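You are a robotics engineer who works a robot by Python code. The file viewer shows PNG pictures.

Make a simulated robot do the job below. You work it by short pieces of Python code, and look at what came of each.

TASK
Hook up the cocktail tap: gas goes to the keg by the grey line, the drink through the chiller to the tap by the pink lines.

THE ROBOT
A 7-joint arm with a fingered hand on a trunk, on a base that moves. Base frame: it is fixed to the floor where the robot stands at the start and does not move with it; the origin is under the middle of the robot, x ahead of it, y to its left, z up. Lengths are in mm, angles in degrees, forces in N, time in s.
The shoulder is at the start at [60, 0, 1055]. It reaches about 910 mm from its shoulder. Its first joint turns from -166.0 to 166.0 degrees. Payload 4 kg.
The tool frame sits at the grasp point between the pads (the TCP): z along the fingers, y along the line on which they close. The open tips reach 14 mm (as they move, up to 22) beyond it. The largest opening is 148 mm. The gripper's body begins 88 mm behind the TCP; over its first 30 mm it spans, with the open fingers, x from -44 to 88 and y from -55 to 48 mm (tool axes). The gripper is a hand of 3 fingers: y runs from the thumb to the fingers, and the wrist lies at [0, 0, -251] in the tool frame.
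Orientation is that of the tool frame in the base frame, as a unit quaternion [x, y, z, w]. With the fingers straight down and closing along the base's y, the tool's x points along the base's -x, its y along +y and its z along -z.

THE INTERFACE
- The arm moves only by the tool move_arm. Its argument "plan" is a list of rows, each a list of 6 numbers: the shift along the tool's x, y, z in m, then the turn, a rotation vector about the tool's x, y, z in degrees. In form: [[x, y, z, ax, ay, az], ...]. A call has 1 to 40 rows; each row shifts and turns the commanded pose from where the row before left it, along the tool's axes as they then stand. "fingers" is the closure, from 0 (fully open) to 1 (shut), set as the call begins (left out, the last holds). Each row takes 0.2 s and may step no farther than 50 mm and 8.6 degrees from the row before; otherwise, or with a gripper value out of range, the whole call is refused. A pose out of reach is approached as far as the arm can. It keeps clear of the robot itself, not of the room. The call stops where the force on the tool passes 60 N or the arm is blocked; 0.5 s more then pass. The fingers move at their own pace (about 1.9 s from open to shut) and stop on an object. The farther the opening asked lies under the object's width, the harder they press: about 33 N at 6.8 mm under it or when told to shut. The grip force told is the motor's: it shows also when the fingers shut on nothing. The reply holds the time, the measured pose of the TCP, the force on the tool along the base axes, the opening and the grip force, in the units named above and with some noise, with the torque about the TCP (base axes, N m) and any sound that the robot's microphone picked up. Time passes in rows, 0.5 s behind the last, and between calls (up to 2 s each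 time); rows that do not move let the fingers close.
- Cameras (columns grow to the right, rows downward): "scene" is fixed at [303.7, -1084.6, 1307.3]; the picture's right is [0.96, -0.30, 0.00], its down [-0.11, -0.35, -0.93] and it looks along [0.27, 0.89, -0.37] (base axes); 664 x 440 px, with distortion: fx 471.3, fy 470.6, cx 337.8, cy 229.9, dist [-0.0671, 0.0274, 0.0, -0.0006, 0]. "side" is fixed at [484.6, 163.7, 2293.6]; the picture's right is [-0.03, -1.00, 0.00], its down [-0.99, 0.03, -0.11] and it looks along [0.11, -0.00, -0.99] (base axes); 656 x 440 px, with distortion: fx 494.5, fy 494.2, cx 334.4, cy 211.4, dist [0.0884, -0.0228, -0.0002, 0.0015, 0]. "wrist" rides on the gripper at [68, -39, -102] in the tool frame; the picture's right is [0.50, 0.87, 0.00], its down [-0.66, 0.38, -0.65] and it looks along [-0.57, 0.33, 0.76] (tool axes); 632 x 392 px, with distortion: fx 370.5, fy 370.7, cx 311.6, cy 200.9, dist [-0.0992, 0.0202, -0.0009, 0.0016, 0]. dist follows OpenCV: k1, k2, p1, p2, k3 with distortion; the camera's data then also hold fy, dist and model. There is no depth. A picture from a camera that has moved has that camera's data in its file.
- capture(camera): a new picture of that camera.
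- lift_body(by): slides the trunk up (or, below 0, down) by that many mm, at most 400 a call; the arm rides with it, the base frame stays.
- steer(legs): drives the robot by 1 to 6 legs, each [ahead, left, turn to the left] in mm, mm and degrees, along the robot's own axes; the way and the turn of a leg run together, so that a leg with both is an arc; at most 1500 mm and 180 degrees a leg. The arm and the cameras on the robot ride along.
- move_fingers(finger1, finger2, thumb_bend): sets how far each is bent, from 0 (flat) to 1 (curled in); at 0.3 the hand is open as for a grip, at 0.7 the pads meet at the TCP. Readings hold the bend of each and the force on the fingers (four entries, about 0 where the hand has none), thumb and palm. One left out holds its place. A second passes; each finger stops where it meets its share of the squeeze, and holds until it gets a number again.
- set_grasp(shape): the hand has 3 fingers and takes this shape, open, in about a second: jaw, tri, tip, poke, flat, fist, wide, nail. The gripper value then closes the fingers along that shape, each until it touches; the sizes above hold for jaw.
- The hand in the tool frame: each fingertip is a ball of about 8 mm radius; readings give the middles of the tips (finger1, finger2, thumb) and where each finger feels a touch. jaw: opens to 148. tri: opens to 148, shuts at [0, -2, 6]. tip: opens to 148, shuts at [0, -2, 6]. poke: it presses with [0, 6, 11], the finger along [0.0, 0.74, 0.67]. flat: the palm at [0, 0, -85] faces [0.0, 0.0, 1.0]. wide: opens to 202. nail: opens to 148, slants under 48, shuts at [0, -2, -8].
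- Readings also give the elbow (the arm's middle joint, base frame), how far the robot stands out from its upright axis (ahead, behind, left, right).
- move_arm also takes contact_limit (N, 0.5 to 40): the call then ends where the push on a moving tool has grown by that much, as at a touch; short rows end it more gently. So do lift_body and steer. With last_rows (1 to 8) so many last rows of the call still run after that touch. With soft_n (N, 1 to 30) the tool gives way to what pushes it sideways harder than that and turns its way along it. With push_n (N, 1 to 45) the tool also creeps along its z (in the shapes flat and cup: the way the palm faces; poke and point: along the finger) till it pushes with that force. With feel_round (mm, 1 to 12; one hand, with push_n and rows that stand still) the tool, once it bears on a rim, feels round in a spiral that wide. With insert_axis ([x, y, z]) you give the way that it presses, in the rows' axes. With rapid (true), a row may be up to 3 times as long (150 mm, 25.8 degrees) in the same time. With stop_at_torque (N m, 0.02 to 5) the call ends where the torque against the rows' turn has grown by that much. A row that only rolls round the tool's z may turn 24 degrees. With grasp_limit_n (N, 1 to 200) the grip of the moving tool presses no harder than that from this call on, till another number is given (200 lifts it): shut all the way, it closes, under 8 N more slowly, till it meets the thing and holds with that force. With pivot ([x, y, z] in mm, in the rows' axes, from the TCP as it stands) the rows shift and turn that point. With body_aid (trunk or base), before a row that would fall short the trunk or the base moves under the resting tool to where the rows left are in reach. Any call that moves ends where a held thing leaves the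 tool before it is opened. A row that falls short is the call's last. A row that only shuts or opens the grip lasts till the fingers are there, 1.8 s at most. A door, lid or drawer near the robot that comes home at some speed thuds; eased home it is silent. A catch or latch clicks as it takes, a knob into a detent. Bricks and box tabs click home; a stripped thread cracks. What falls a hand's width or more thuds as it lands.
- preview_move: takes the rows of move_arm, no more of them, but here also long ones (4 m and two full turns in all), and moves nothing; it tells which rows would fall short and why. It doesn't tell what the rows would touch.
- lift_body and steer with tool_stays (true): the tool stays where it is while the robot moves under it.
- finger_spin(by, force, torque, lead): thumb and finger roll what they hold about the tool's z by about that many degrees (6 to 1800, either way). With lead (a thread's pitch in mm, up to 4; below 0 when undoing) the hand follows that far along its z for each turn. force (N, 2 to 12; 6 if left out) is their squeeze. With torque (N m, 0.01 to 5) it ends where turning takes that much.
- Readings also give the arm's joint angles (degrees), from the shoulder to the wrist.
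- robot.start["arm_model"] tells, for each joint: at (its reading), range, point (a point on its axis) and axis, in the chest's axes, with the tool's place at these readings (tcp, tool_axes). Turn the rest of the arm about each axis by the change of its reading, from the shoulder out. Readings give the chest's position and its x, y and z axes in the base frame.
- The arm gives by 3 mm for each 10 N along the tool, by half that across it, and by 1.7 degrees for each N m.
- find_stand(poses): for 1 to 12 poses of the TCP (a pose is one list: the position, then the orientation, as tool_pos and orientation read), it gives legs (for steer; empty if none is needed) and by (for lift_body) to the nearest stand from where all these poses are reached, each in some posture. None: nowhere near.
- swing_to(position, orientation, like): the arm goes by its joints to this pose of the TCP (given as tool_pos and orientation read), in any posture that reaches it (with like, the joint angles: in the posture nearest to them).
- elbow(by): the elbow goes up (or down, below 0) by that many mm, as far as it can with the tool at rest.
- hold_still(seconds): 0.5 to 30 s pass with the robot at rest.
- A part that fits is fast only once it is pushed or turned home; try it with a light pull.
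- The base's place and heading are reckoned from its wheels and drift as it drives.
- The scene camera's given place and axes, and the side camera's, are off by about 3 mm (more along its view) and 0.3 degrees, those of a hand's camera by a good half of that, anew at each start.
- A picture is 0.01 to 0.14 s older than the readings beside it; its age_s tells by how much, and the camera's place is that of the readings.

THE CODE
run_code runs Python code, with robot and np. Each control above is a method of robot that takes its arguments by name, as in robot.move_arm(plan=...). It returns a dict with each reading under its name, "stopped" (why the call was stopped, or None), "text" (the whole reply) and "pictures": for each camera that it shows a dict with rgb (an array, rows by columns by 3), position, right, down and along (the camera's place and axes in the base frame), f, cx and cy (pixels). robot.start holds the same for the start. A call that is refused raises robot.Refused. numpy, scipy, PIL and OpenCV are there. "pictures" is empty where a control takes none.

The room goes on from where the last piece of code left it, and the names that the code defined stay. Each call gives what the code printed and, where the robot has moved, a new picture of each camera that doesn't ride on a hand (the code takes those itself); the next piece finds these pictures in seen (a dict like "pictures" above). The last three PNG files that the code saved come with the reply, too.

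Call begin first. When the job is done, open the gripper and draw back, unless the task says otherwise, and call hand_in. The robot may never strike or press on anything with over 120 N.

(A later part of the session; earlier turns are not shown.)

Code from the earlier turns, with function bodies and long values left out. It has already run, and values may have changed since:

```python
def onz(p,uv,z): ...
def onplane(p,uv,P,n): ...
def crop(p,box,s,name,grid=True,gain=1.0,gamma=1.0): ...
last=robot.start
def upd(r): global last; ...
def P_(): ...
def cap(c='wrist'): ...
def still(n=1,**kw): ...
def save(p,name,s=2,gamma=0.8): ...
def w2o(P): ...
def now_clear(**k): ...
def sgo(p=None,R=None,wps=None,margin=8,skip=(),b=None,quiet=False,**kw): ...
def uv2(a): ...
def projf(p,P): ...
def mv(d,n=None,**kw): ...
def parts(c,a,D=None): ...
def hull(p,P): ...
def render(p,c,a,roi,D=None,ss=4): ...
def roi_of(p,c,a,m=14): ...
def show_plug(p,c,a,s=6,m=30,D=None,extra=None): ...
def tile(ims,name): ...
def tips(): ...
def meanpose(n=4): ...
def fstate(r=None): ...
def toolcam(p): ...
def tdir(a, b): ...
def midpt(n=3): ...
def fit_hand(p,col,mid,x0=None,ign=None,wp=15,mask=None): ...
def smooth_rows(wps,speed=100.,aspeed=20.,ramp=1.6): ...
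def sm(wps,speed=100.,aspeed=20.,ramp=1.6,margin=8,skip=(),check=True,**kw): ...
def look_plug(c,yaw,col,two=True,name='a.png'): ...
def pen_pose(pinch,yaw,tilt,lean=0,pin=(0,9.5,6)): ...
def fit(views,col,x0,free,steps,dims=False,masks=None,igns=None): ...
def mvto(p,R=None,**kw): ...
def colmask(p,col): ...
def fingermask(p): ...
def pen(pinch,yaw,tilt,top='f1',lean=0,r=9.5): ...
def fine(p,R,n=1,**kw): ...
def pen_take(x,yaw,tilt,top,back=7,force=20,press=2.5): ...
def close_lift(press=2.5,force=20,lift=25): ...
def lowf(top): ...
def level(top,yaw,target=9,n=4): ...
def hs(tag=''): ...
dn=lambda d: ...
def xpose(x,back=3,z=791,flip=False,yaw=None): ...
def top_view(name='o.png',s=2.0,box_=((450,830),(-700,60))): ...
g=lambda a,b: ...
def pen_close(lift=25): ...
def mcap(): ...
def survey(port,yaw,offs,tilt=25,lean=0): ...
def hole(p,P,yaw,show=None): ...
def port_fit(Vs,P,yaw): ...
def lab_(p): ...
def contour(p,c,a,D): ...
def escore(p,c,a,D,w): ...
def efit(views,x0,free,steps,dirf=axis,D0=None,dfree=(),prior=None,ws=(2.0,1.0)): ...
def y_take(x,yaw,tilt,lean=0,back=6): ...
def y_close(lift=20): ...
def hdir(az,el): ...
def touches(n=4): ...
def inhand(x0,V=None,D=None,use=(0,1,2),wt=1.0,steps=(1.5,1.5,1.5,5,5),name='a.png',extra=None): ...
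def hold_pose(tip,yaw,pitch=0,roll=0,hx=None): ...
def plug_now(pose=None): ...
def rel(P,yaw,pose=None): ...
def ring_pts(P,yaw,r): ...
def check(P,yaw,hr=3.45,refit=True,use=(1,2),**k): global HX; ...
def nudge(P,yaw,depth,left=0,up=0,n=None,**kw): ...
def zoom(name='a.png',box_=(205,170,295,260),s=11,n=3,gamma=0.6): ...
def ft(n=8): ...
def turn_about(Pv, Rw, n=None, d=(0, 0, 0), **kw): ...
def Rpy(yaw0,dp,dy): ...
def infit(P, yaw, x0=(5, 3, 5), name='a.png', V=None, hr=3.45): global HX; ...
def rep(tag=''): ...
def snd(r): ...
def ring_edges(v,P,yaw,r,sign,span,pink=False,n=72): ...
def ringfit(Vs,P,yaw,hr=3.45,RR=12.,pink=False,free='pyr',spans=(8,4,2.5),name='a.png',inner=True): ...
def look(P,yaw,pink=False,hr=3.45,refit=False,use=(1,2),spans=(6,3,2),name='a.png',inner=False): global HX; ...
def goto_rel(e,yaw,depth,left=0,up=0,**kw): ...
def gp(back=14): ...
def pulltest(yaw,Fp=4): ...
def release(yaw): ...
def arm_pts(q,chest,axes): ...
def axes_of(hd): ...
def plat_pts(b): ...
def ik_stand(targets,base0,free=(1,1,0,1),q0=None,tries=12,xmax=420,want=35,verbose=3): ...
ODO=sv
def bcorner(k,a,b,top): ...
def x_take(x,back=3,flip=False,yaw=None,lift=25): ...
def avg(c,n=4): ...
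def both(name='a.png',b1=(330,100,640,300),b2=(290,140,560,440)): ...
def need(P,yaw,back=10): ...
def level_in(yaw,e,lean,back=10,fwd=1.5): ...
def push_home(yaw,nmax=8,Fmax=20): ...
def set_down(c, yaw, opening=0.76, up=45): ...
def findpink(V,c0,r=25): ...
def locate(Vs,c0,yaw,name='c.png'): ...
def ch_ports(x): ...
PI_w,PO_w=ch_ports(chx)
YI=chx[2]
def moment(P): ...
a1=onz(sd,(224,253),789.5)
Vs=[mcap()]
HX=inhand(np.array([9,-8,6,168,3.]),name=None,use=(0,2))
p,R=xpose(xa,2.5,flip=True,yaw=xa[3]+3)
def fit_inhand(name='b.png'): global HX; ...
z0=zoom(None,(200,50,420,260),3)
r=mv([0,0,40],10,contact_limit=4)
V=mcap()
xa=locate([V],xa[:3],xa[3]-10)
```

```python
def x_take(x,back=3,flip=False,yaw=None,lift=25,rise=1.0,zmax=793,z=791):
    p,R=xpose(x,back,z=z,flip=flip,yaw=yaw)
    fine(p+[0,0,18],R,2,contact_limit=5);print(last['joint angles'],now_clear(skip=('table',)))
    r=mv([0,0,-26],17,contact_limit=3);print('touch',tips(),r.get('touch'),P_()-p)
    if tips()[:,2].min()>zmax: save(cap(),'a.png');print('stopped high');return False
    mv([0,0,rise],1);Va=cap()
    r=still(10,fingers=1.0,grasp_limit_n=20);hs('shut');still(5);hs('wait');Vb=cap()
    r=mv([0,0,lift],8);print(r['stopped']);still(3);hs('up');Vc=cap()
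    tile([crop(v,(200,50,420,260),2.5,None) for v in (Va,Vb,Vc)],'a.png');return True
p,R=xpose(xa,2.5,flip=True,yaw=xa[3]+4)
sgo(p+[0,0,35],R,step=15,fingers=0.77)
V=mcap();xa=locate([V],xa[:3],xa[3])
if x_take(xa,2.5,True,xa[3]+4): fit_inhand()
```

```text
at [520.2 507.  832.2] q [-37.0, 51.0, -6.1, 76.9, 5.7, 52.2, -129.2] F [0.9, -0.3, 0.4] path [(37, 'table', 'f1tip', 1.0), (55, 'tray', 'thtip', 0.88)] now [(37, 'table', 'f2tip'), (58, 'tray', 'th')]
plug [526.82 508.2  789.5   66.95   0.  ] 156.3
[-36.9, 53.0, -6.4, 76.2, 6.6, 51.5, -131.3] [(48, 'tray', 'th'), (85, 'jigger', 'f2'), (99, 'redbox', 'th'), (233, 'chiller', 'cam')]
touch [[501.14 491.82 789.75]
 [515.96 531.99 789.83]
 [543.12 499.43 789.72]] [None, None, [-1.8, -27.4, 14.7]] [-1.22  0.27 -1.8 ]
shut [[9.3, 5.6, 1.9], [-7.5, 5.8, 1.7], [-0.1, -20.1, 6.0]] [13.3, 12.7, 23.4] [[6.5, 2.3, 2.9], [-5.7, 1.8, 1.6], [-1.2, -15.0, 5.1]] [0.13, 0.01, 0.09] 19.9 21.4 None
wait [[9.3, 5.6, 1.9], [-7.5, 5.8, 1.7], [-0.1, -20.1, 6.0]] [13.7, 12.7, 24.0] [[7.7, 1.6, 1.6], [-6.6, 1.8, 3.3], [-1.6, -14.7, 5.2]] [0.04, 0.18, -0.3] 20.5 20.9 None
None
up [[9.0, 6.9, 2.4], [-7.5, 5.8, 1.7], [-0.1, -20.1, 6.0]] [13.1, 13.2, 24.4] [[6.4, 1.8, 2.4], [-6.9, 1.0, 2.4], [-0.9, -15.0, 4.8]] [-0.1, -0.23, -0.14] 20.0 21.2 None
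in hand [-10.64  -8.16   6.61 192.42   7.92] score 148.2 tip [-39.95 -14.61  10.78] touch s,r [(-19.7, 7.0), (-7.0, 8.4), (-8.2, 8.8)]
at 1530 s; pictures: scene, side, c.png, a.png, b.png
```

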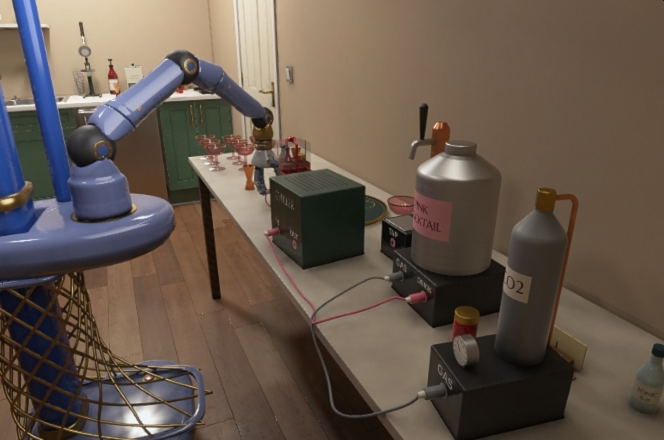

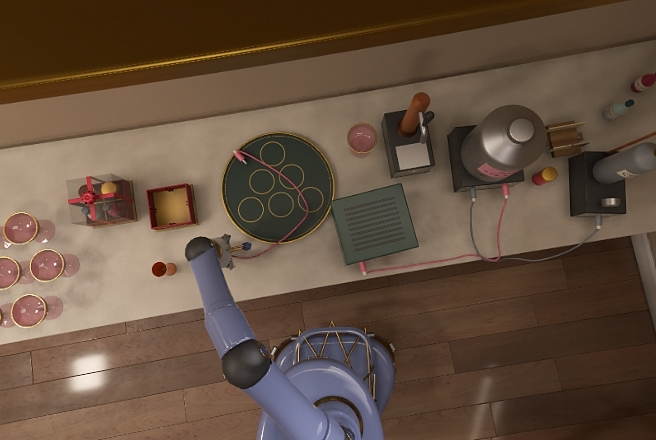

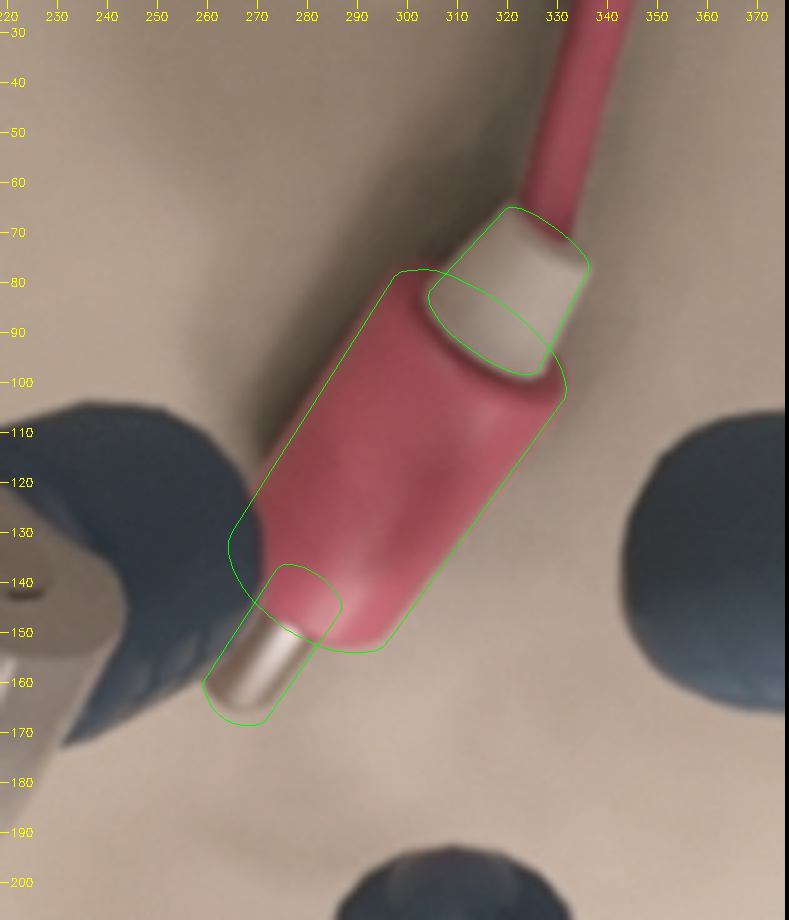

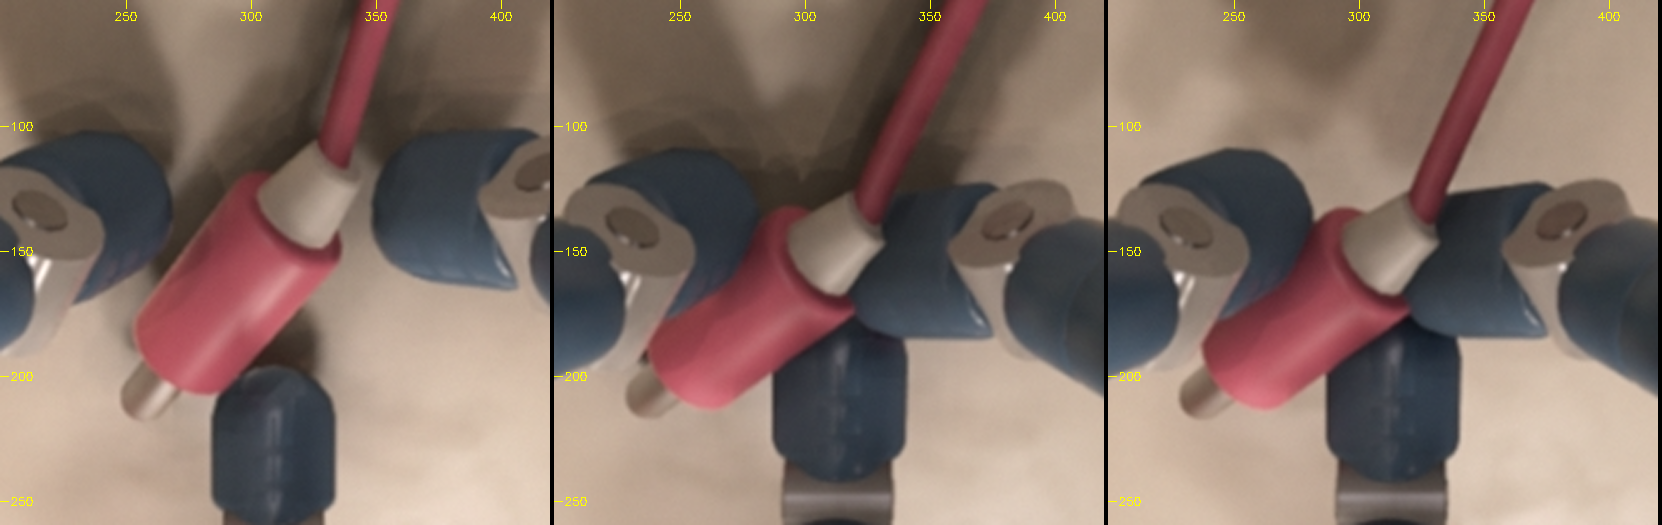

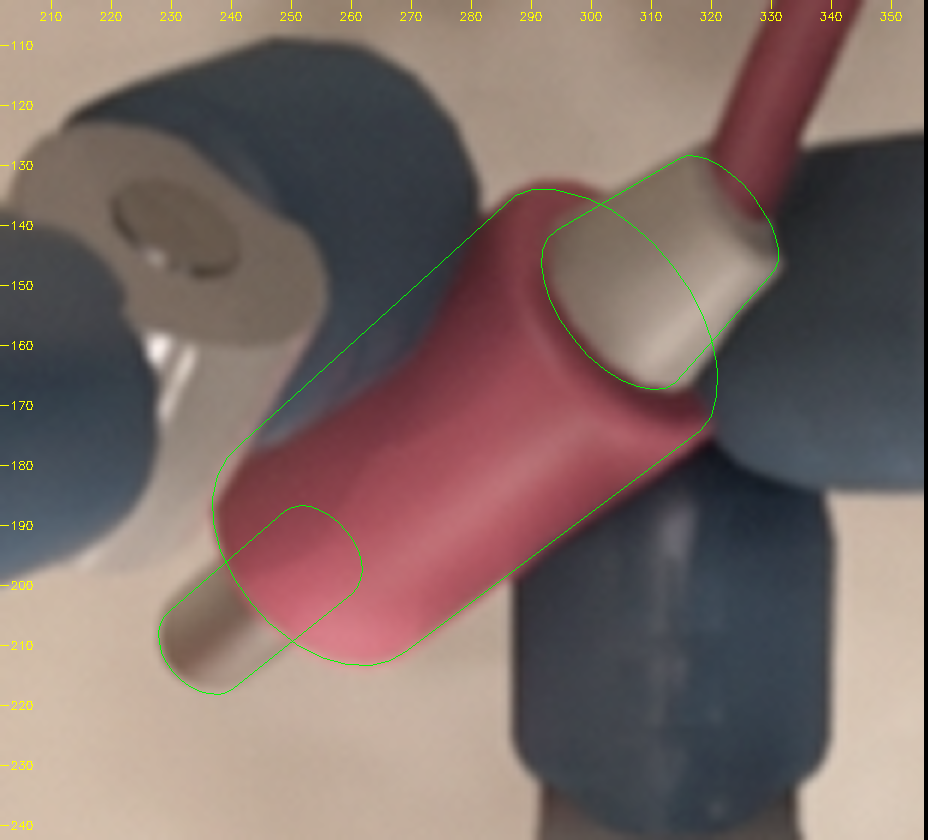

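```python
PO=w2o(PO_w);YO=YI
r=sgo(wps=[hold_pose([530,470,900],45,5),hold_pose([470,300,910],20,8),hold_pose([440,150,910],13,8)],step=20,contact_limit=3);hs()
both('a.png',(180,110,490,330),(150,120,420,400))
r=sgo(wps=[hold_pose([450,40,890],13,8)],step=20,contact_limit=3);hs()
both('b.png',(180,110,490,330),(150,120,420,400));
```

```text
at [395.8 144.5 907.7] q [-1.7, 6.6, -16.2, 140.1, 25.4, 21.1, -151.8] F [0.3, 0.1, -0.5] path [(35, 'table', 'f1tip', 0.12), (47, 'chiller', 'th', 2.5)] now [(65, 'chiller', 'f2'), (72, 'plugI', 'thtip')]
 [[9.1, 6.1, 1.8], [-8.5, 5.6, 1.8], [-0.1, -20.1, 6.0]] [13.4, 12.7, 24.0] [[7.1, 1.0, 1.5], [-6.4, 1.2, 2.6], [-1.5, -15.1, 5.1]] None 20.0 21.6 None
at [406.9  35.8 888.9] q [28.2, 16.1, -3.9, 130.9, 30.5, 24.5, -173.6] F [-0.6, 0.6, -0.3] path [(58, 'chiller', 'f2', 0.25), (62, 'plugI', 'thtip', 0.38)] now [(66, 'plugI', 'f2tip'), (67, 'chiller', 'f2')]
 [[9.1, 6.1, 1.8], [-8.5, 5.6, 1.8], [-0.1, -20.1, 6.0]] [12.9, 13.0, 23.8] [[7.2, 0.9, 1.5], [-7.5, 1.6, 3.6], [-0.3, -15.1, 5.8]] None 19.6 21.6 None
at 1552 s; pictures: scene, side, a.png, b.png
```

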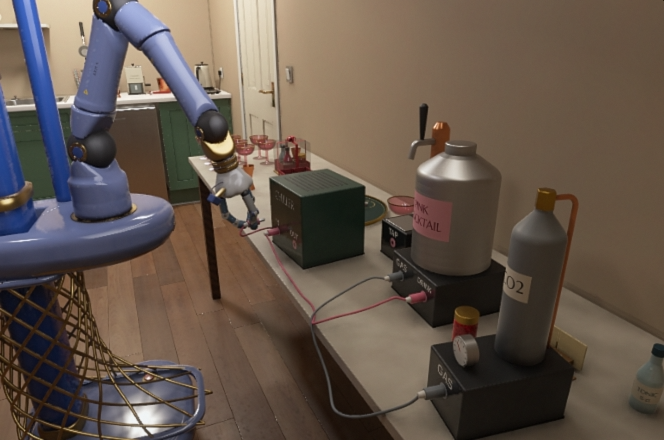

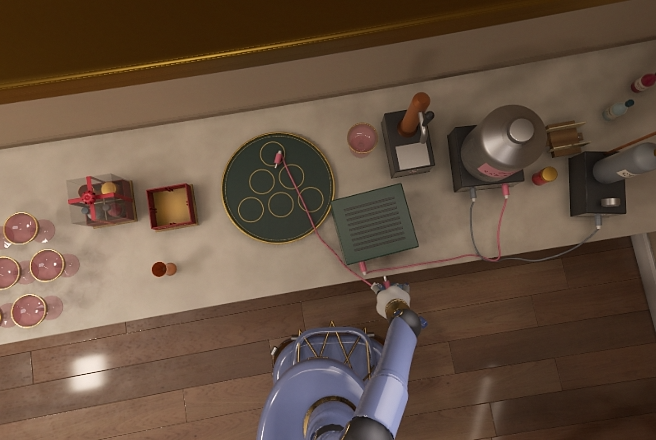

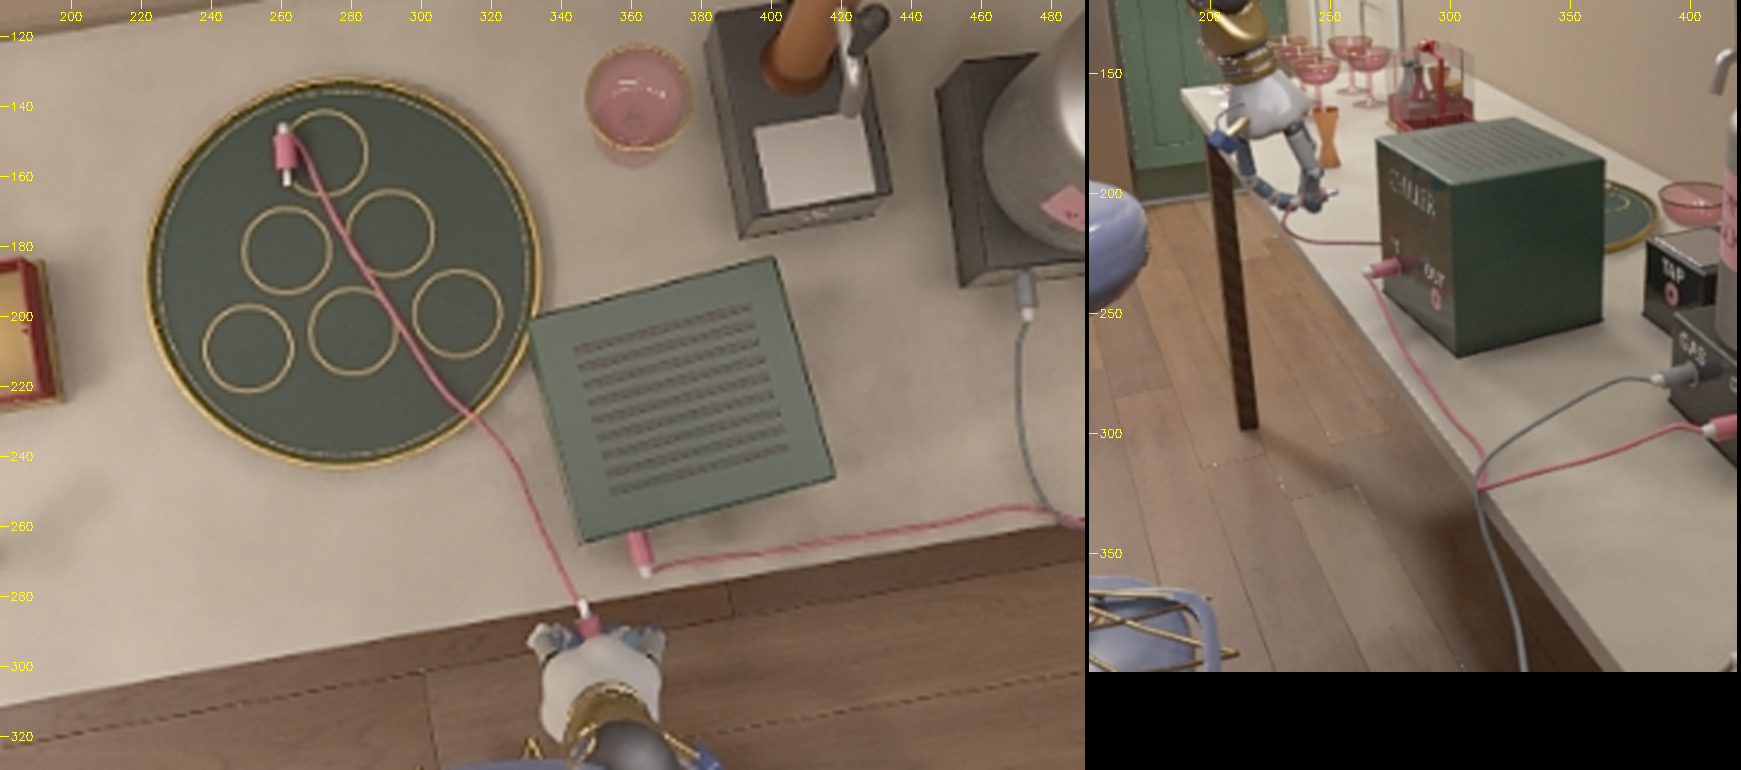

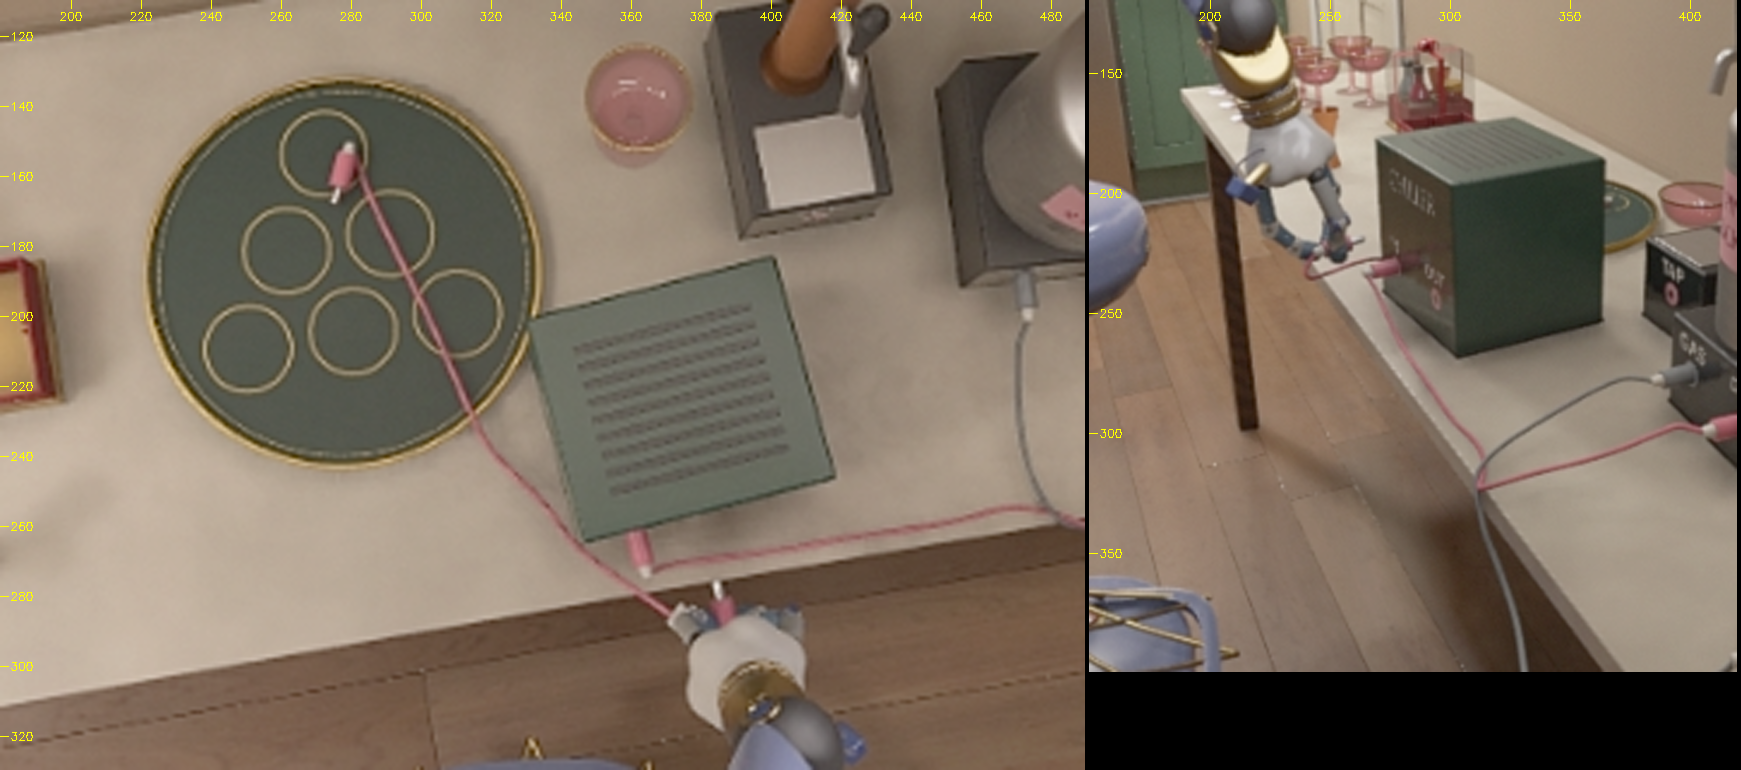

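```python
r=upd(robot.steer(legs=[[-50,-300,0]],tool_stays=True));print(r['stopped'],r['robot x, y, heading'],P_(),r['joint angles']);hs()
r=sgo(wps=[hold_pose(PO-uv2(YO)*45+[0,0,25],YO,9),hold_pose(PO-uv2(YO)*38+[0,0,4],YO,9)],step=15,contact_limit=3);hs()
both('b.png',(180,110,490,330),(150,120,420,400))
V=mcap();save(V,'a.png',2);print(projf(V,PO[None]))
```

```text
None [-61.0, -108.8, 0.8] [404.1  35.5 887.9] [-31.2, 19.0, -12.3, 126.6, 5.6, 19.0, -99.7]
 [[8.2, 5.7, 1.7], [-8.5, 5.6, 1.8], [-0.1, -20.1, 6.0]] [12.6, 13.1, 24.0] [[7.6, 0.9, 2.1], [-7.2, 1.3, 2.8], [-1.3, -15.7, 4.5]] None 19.5 21.5 None
at [429.4  -4.7 832.6] q [-16.0, 28.1, -3.5, 126.1, 8.9, 8.9, -110.2] F [-0.1, -0.1, -0.6] path [(39, 'table', 'thtip', 2.0), (54, 'chiller', 'f2', 2.0)] now [(40, 'table', 'thtip'), (55, 'chiller', 'f2')]
 [[8.2, 5.7, 1.7], [-8.6, 5.9, 2.1], [-0.1, -20.1, 6.0]] [12.7, 13.1, 23.8] [[7.8, 1.0, 2.0], [-8.3, 0.5, 2.6], [-1.6, -15.0, 5.2]] None 20.5 21.5 None
[[197.2  227.25]]
at 1564 s; pictures: scene, side, b.png, a.png
```

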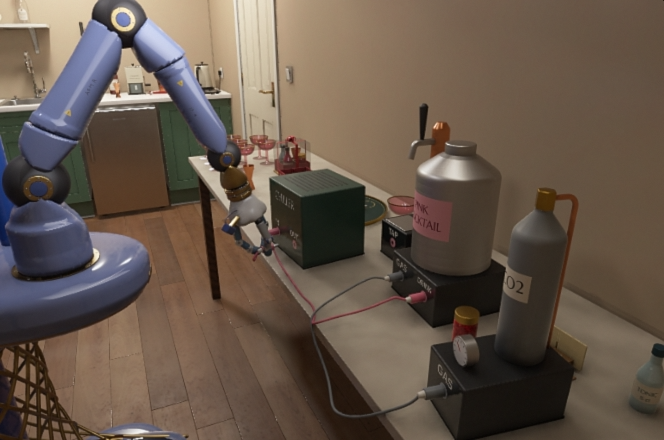

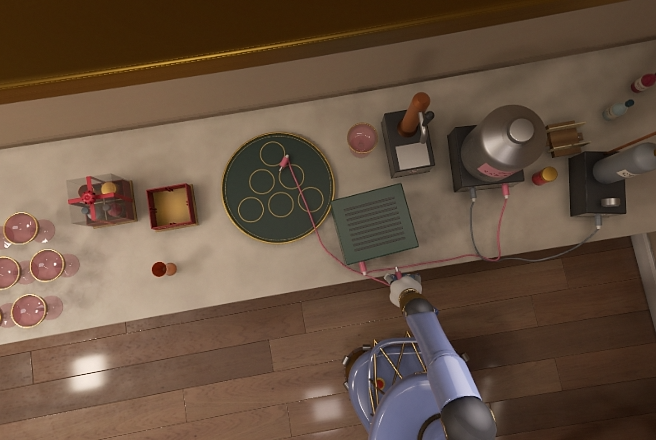

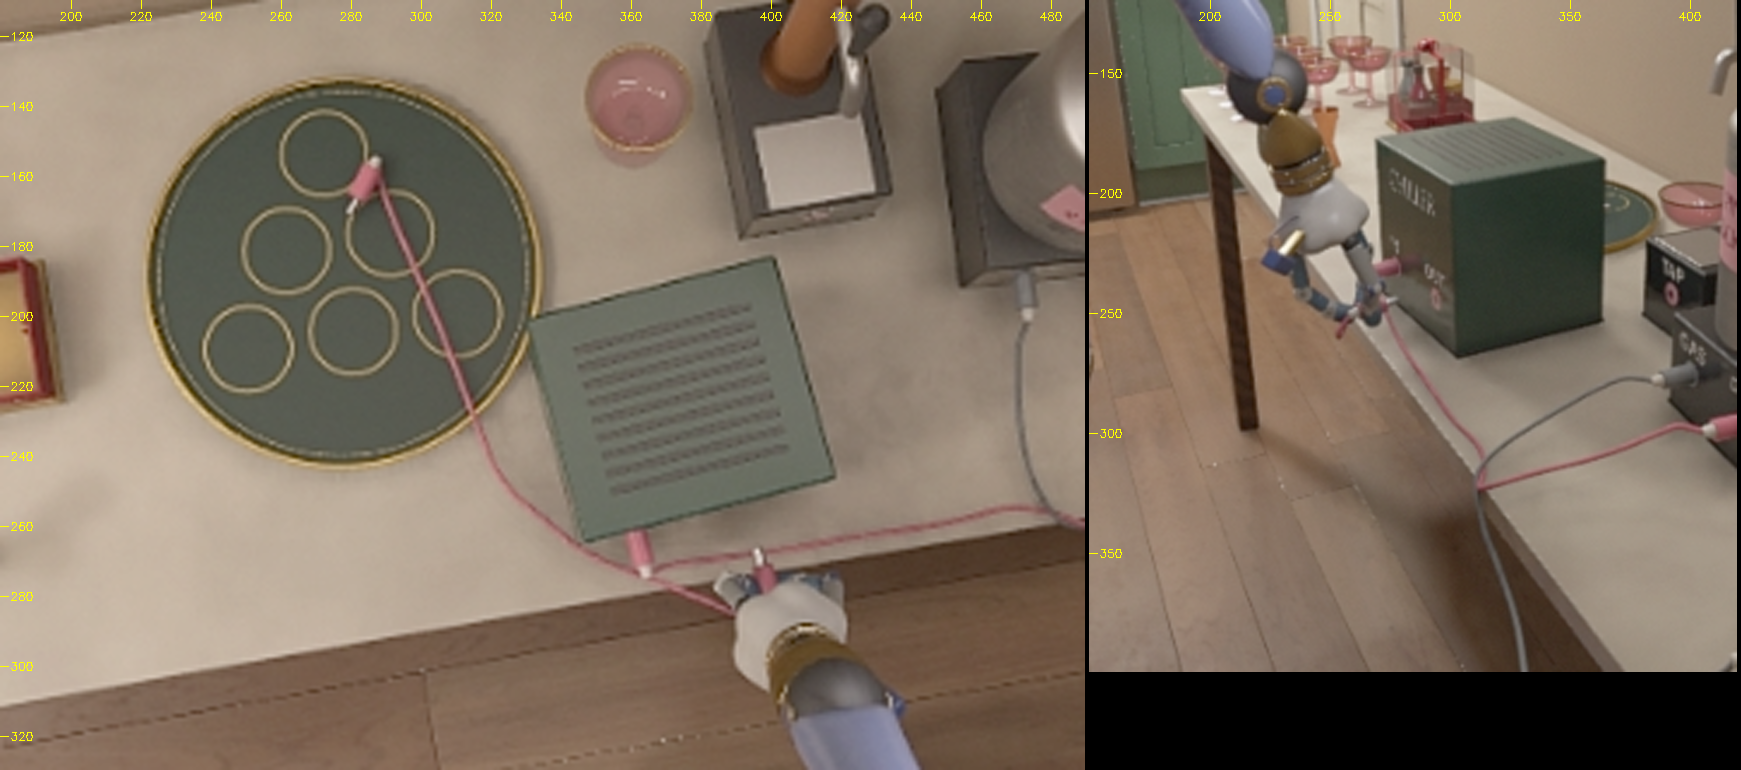

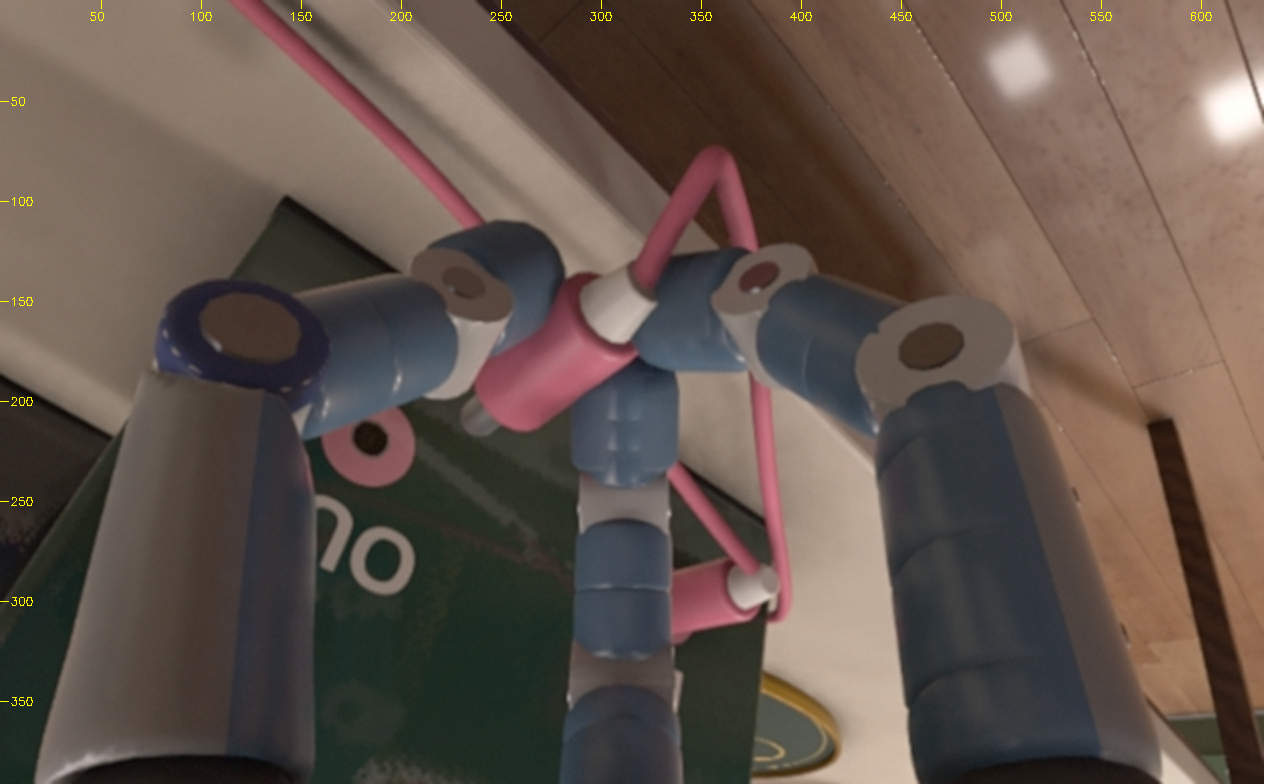

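```python
P0=onplane(V,(185,219),PO,uv2(YO))
mv(uv2(YO+90)*-8+[0,0,-4]+uv2(YO)*6,5,contact_limit=3)
Pn,e=look(P0,YO,pink=True,hr=4.8,refit=True,name=None,spans=(8,5,3,2))
ODO[0]=np.r_[(PO_w-Pn)[:2],0];print(ODO);PO=Pn
need(PO,YO,8)
goto_rel(e,YO,-18,contact_limit=3)
Pn,e=look(Pn,YO,pink=True,hr=4.8,name=None)
goto_rel(e,YO,-8,contact_limit=3)
Pn,e=look(Pn,YO,pink=True,hr=4.8);print(now_clear(),last['joint angles'])
```

```text
ring [510.08  -3.09 829.84  12.75  12.     4.8 ] med 0.05 [72]
in hand [-13.43  -7.84   7.43 190.72  11.95] score 146.4 tip [-42.55 -13.35  13.71] touch s,r [(-22.6, 5.3), (-8.0, 8.6), (-11.2, 9.3)]
{'depth': -28.3, 'left': 2.4, 'up': -1.9, 'dyaw': np.float64(2.0), 'pitch': 5.2}
[array([13.32, -7.95,  0.  ]), 0.0]
5 [[(1, 'chiller', 'palm'), (39, 'table', 'f1tip')], [(-9, 'chiller', 'palm'), (39, 'table', 'f1tip')]]
12 [[(9, 'chiller', 'f2'), (38, 'table', 'f1tip')], [(-1, 'chiller', 'f2'), (38, 'table', 'f1tip')]]
18 [[(14, 'chiller', 'f2'), (36, 'table', 'f1tip')], [(4, 'chiller', 'f2'), (36, 'table', 'f1tip')]]
24 [[(20, 'chiller', 'f2'), (35, 'table', 'f1tip')], [(9, 'chiller', 'f2'), (35, 'table', 'f1tip')]]
30 [[(25, 'chiller', 'f2'), (33, 'table', 'f1tip')], [(15, 'chiller', 'f2'), (33, 'table', 'f1tip')]]
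move [10.58 -0.07  1.9 ] None
ring [510.17  -0.68 829.81  12.75  12.     4.8 ] med 0.06 [68]
{'depth': -18.0, 'left': -0.2, 'up': 0.6, 'dyaw': np.float64(2.0), 'pitch': 5.2}
move [ 9.71  2.4  -0.6 ] None
ring [511.01  -2.07 830.35  12.75  12.     4.8 ] med 0.05 [60]
{'depth': -8.6, 'left': -0.5, 'up': -0.6, 'dyaw': np.float64(2.0), 'pitch': 5.2}
[(27, 'chiller', 'f2'), (33, 'table', 'f1tip'), (58, 'plugI', 'f2'), (238, 'tray', 'f2')] [-13.3, 31.1, -2.5, 120.8, 8.1, 11.2, -111.0]
at 1573 s; pictures: scene, side, a.png
```

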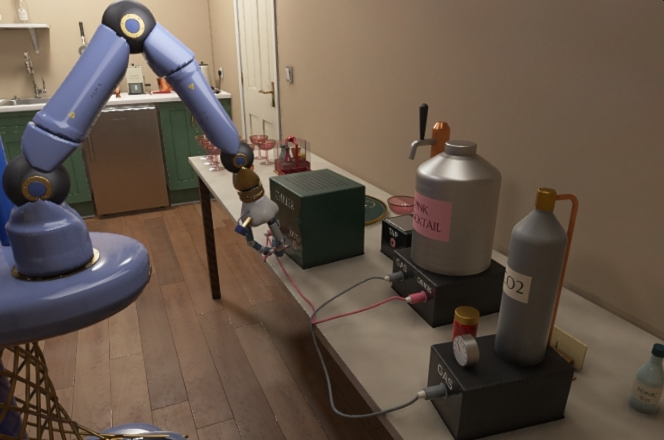

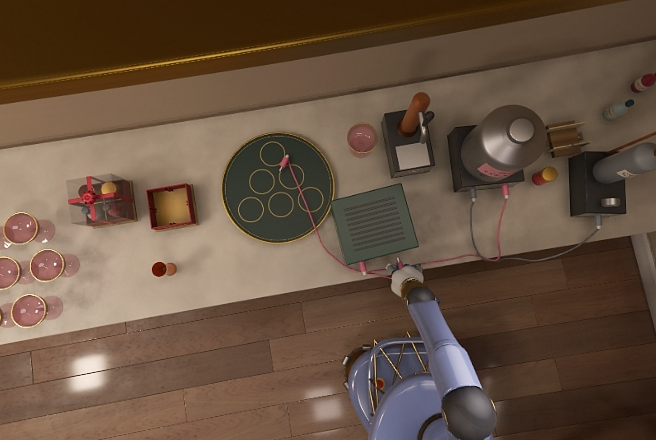

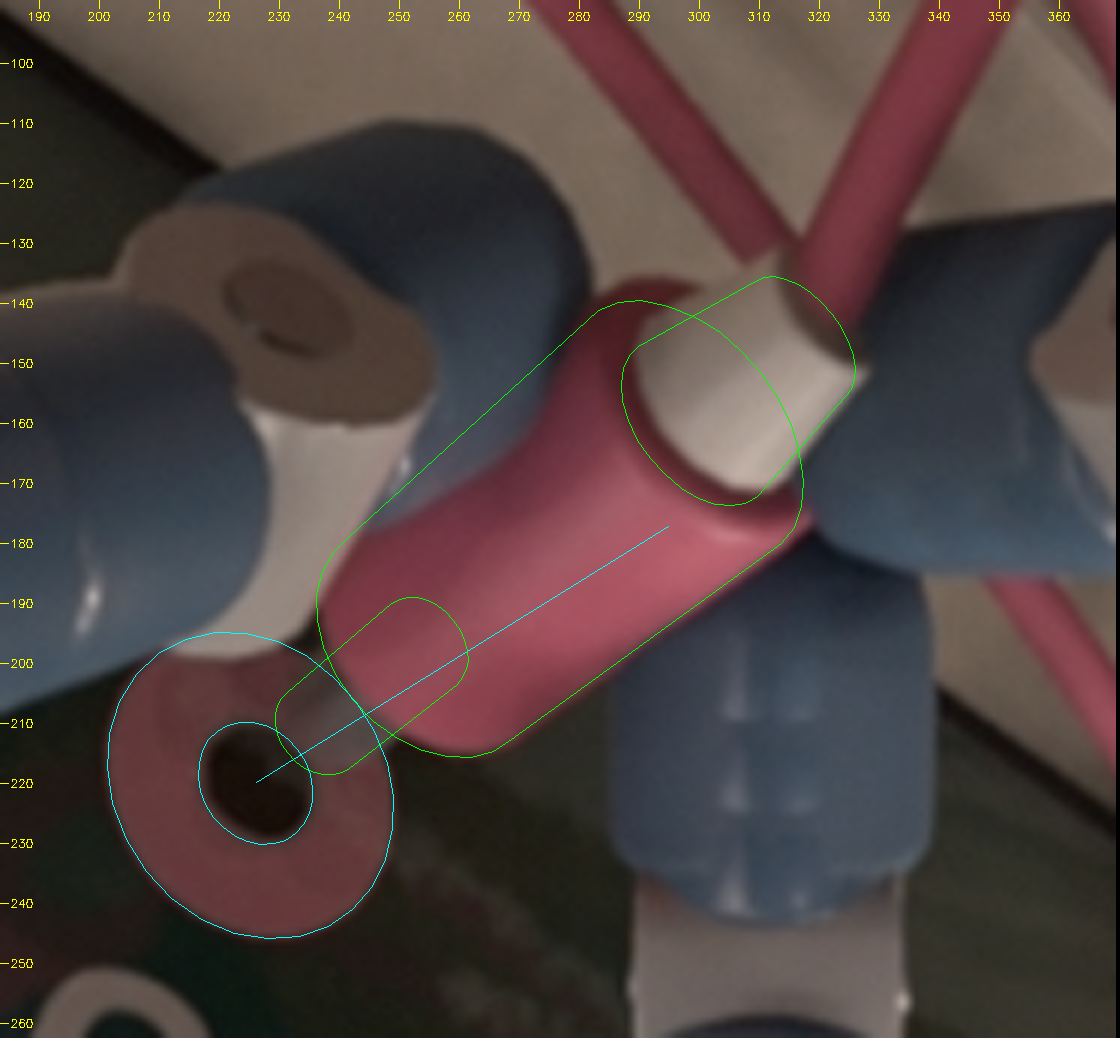

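```python
HX=np.array([-11.2,-8.0,6.4,191.5,8.0])
Pn,e=look(Pn,YO,pink=True,hr=4.8,name='b.png')
goto_rel(e,YO,-5,contact_limit=3);f0=ft(4)
r=mv(uv2(YO)*11.5+[0,0,0.3],13,contact_limit=3.5);rep('enter')
Pn,e=look(Pn,YO,pink=True,hr=4.8,spans=(3,2),name=None);print(now_clear());zoom(box_=(200,170,290,260));
```

```text
ring [511.12  -2.04 830.34  12.75  12.     4.8 ] med 0.05 [58]
{'depth': -11.4, 'left': -1.5, 'up': 1.8, 'dyaw': np.float64(1.3), 'pitch': 9.1}
move [ 5.91  2.88 -1.8 ] None
enter None [472.3  -5.1 827.8] F [-1.25  0.58  0.57] T [  1. -15.   9.]
 [[8.1, 5.4, 2.0], [-7.7, 6.3, 1.7], [0.4, -18.9, 6.1]] [12.7, 13.4, 24.0] [[7.3, 1.2, 2.1], [-8.6, 2.2, 3.1], [-0.8, -15.1, 4.4]] [-1.15, 0.3, -0.68] 20.2 21.5 None
ring [511.17  -1.09 829.75  12.75  12.     4.8 ] med 0.04 [42]
{'depth': 5.1, 'left': 0.1, 'up': 0.5, 'dyaw': np.float64(1.3), 'pitch': 9.1}
[(10, 'chiller', 'f2'), (31, 'table', 'f1tip'), (55, 'plugI', 'f2'), (223, 'tray', 'f2')]
at 1581 s; pictures: scene, side, b.png, a.png
```

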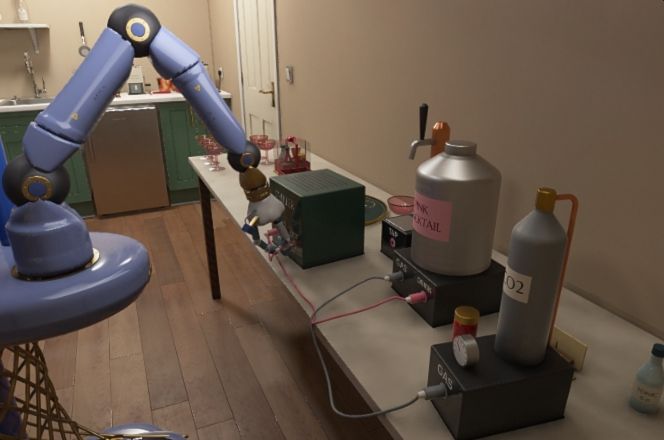

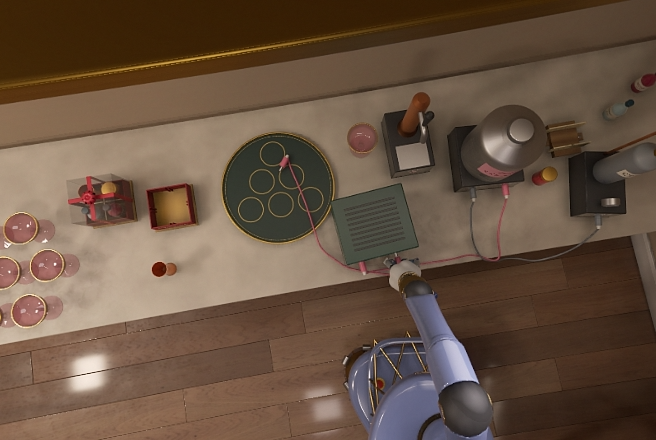

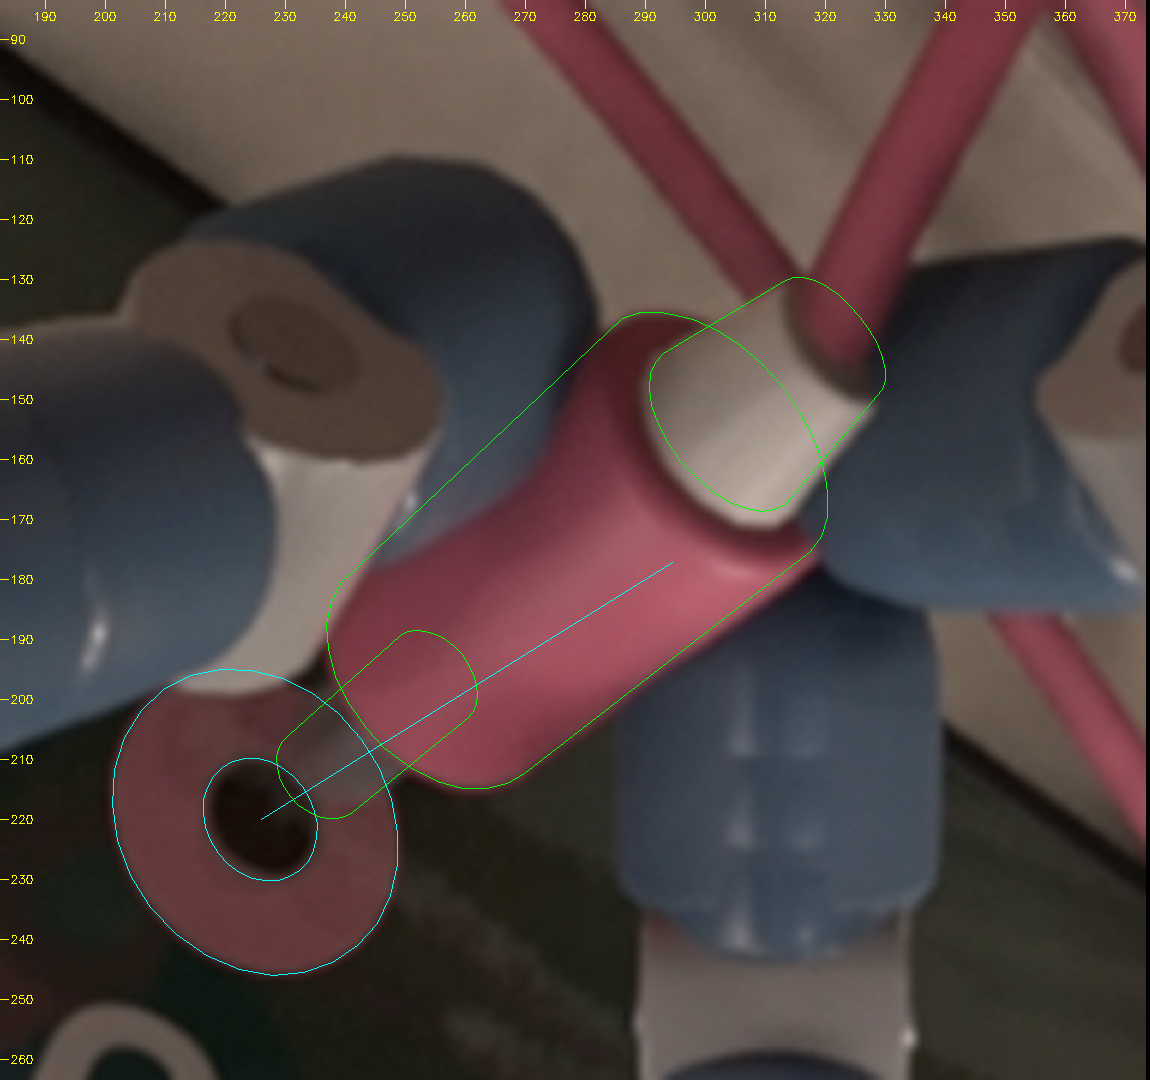

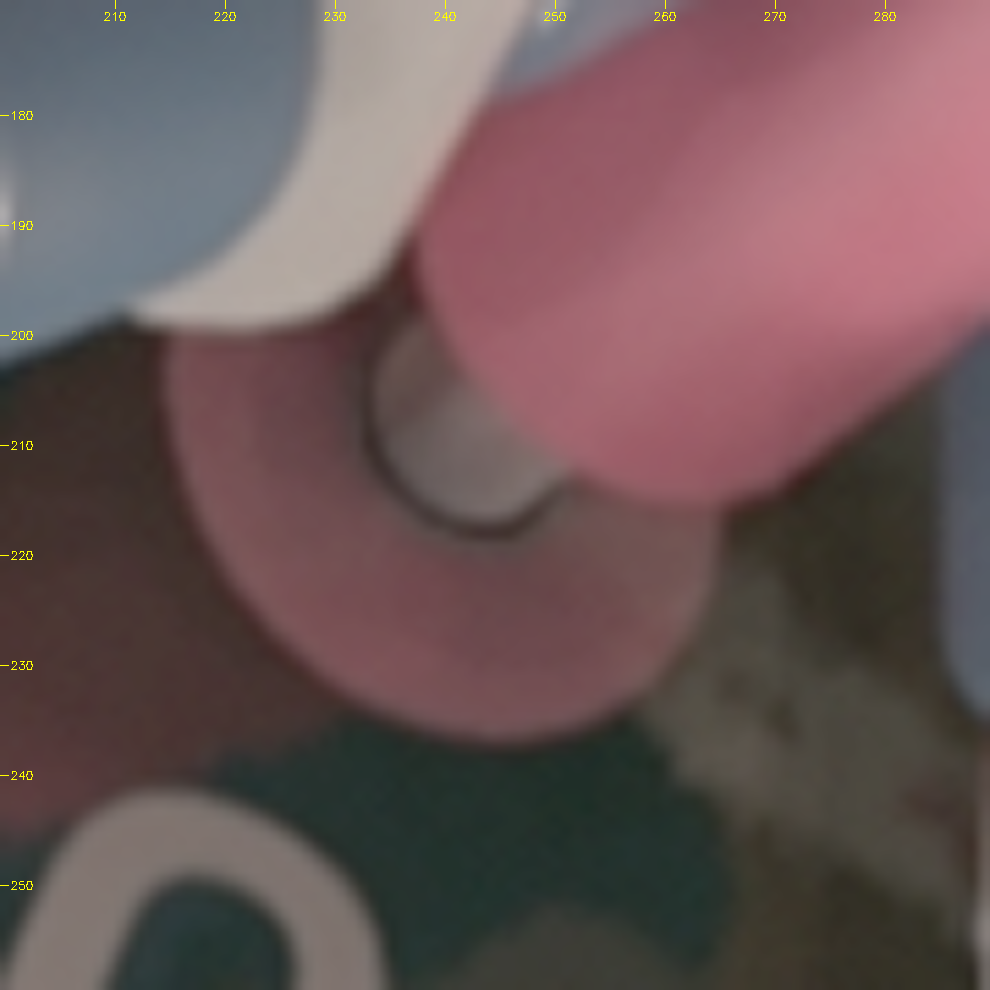

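```python
YI_=YO;PH=Pn.copy()
r=mv(uv2(YO)*1.5,2,contact_limit=4)
level_in(YO,dict(e,pitch=9.5),7,back=8);moment(PH)
ok=push_home(YO,nmax=7,Fmax=17);print(ok);hs();moment(PH)
zoom(box_=(190,100,360,270),s=5);
```

```text
level None [474.5  -6.2 833.5] F [-3.52 -1.28 -2.5 ] T [-19.  99. -28.]
 [[9.0, 5.5, 1.2], [-8.8, 5.7, 3.8], [0.4, -18.9, 6.1]] [11.3, 13.0, 24.1] [[7.2, 0.5, 1.7], [-7.9, 1.5, 4.2], [-1.2, -14.6, 5.5]] [-3.6, -1.58, -3.36] 19.9 21.2 None
F along,left,up [-3.64 -0.33 -3.05] M at hole (roll,about left,yaw) [ -6.91 -11.68  -6.35] tcp [474.5  -6.2 833.5]
push [475.8  -5.6 832.9] [-4.8  -1.5  -3.05] [-17.  97. -43.] 19.9 [] [(12, 'chiller', 'f2')]
push [477.4  -4.2 832.3] [-6.6  -2.25 -3.05] [-12. 122. -83.] 20.0 [] [(10, 'chiller', 'f2')]
push [479.9  -4.1 833.2] [-10.45  -3.1   -3.6 ] [ -17.   92. -108.] 23.9 [] [(8, 'chiller', 'f2')]
push [479.9  -4.2 832.1] [-13.65  -3.25  -2.85] [ -47.  102. -128.] 23.9 [] [(8, 'chiller', 'f2')]
push [481.   -3.3 832.7] [-15.65  -5.75  -5.2 ] [ -12.  132. -198.] 24.1 [] [(7, 'chiller', 'f2')]
False
 [[9.2, 7.0, 1.7], [-4.7, 8.4, 1.1], [0.1, -18.6, 5.7]] [21.2, 14.5, 25.1] [[6.4, 3.8, 2.1], [-3.4, 4.4, 1.9], [-0.9, -14.5, 5.6]] [-15.53, -6.42, -4.71] 24.1 20.5 None
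F along,left,up [-16.58  -2.6   -4.98] M at hole (roll,about left,yaw) [-38.92 -87.97  -8.15] tcp [480.9  -3.  832.8]
at 1600 s; pictures: scene, side, a.png
```

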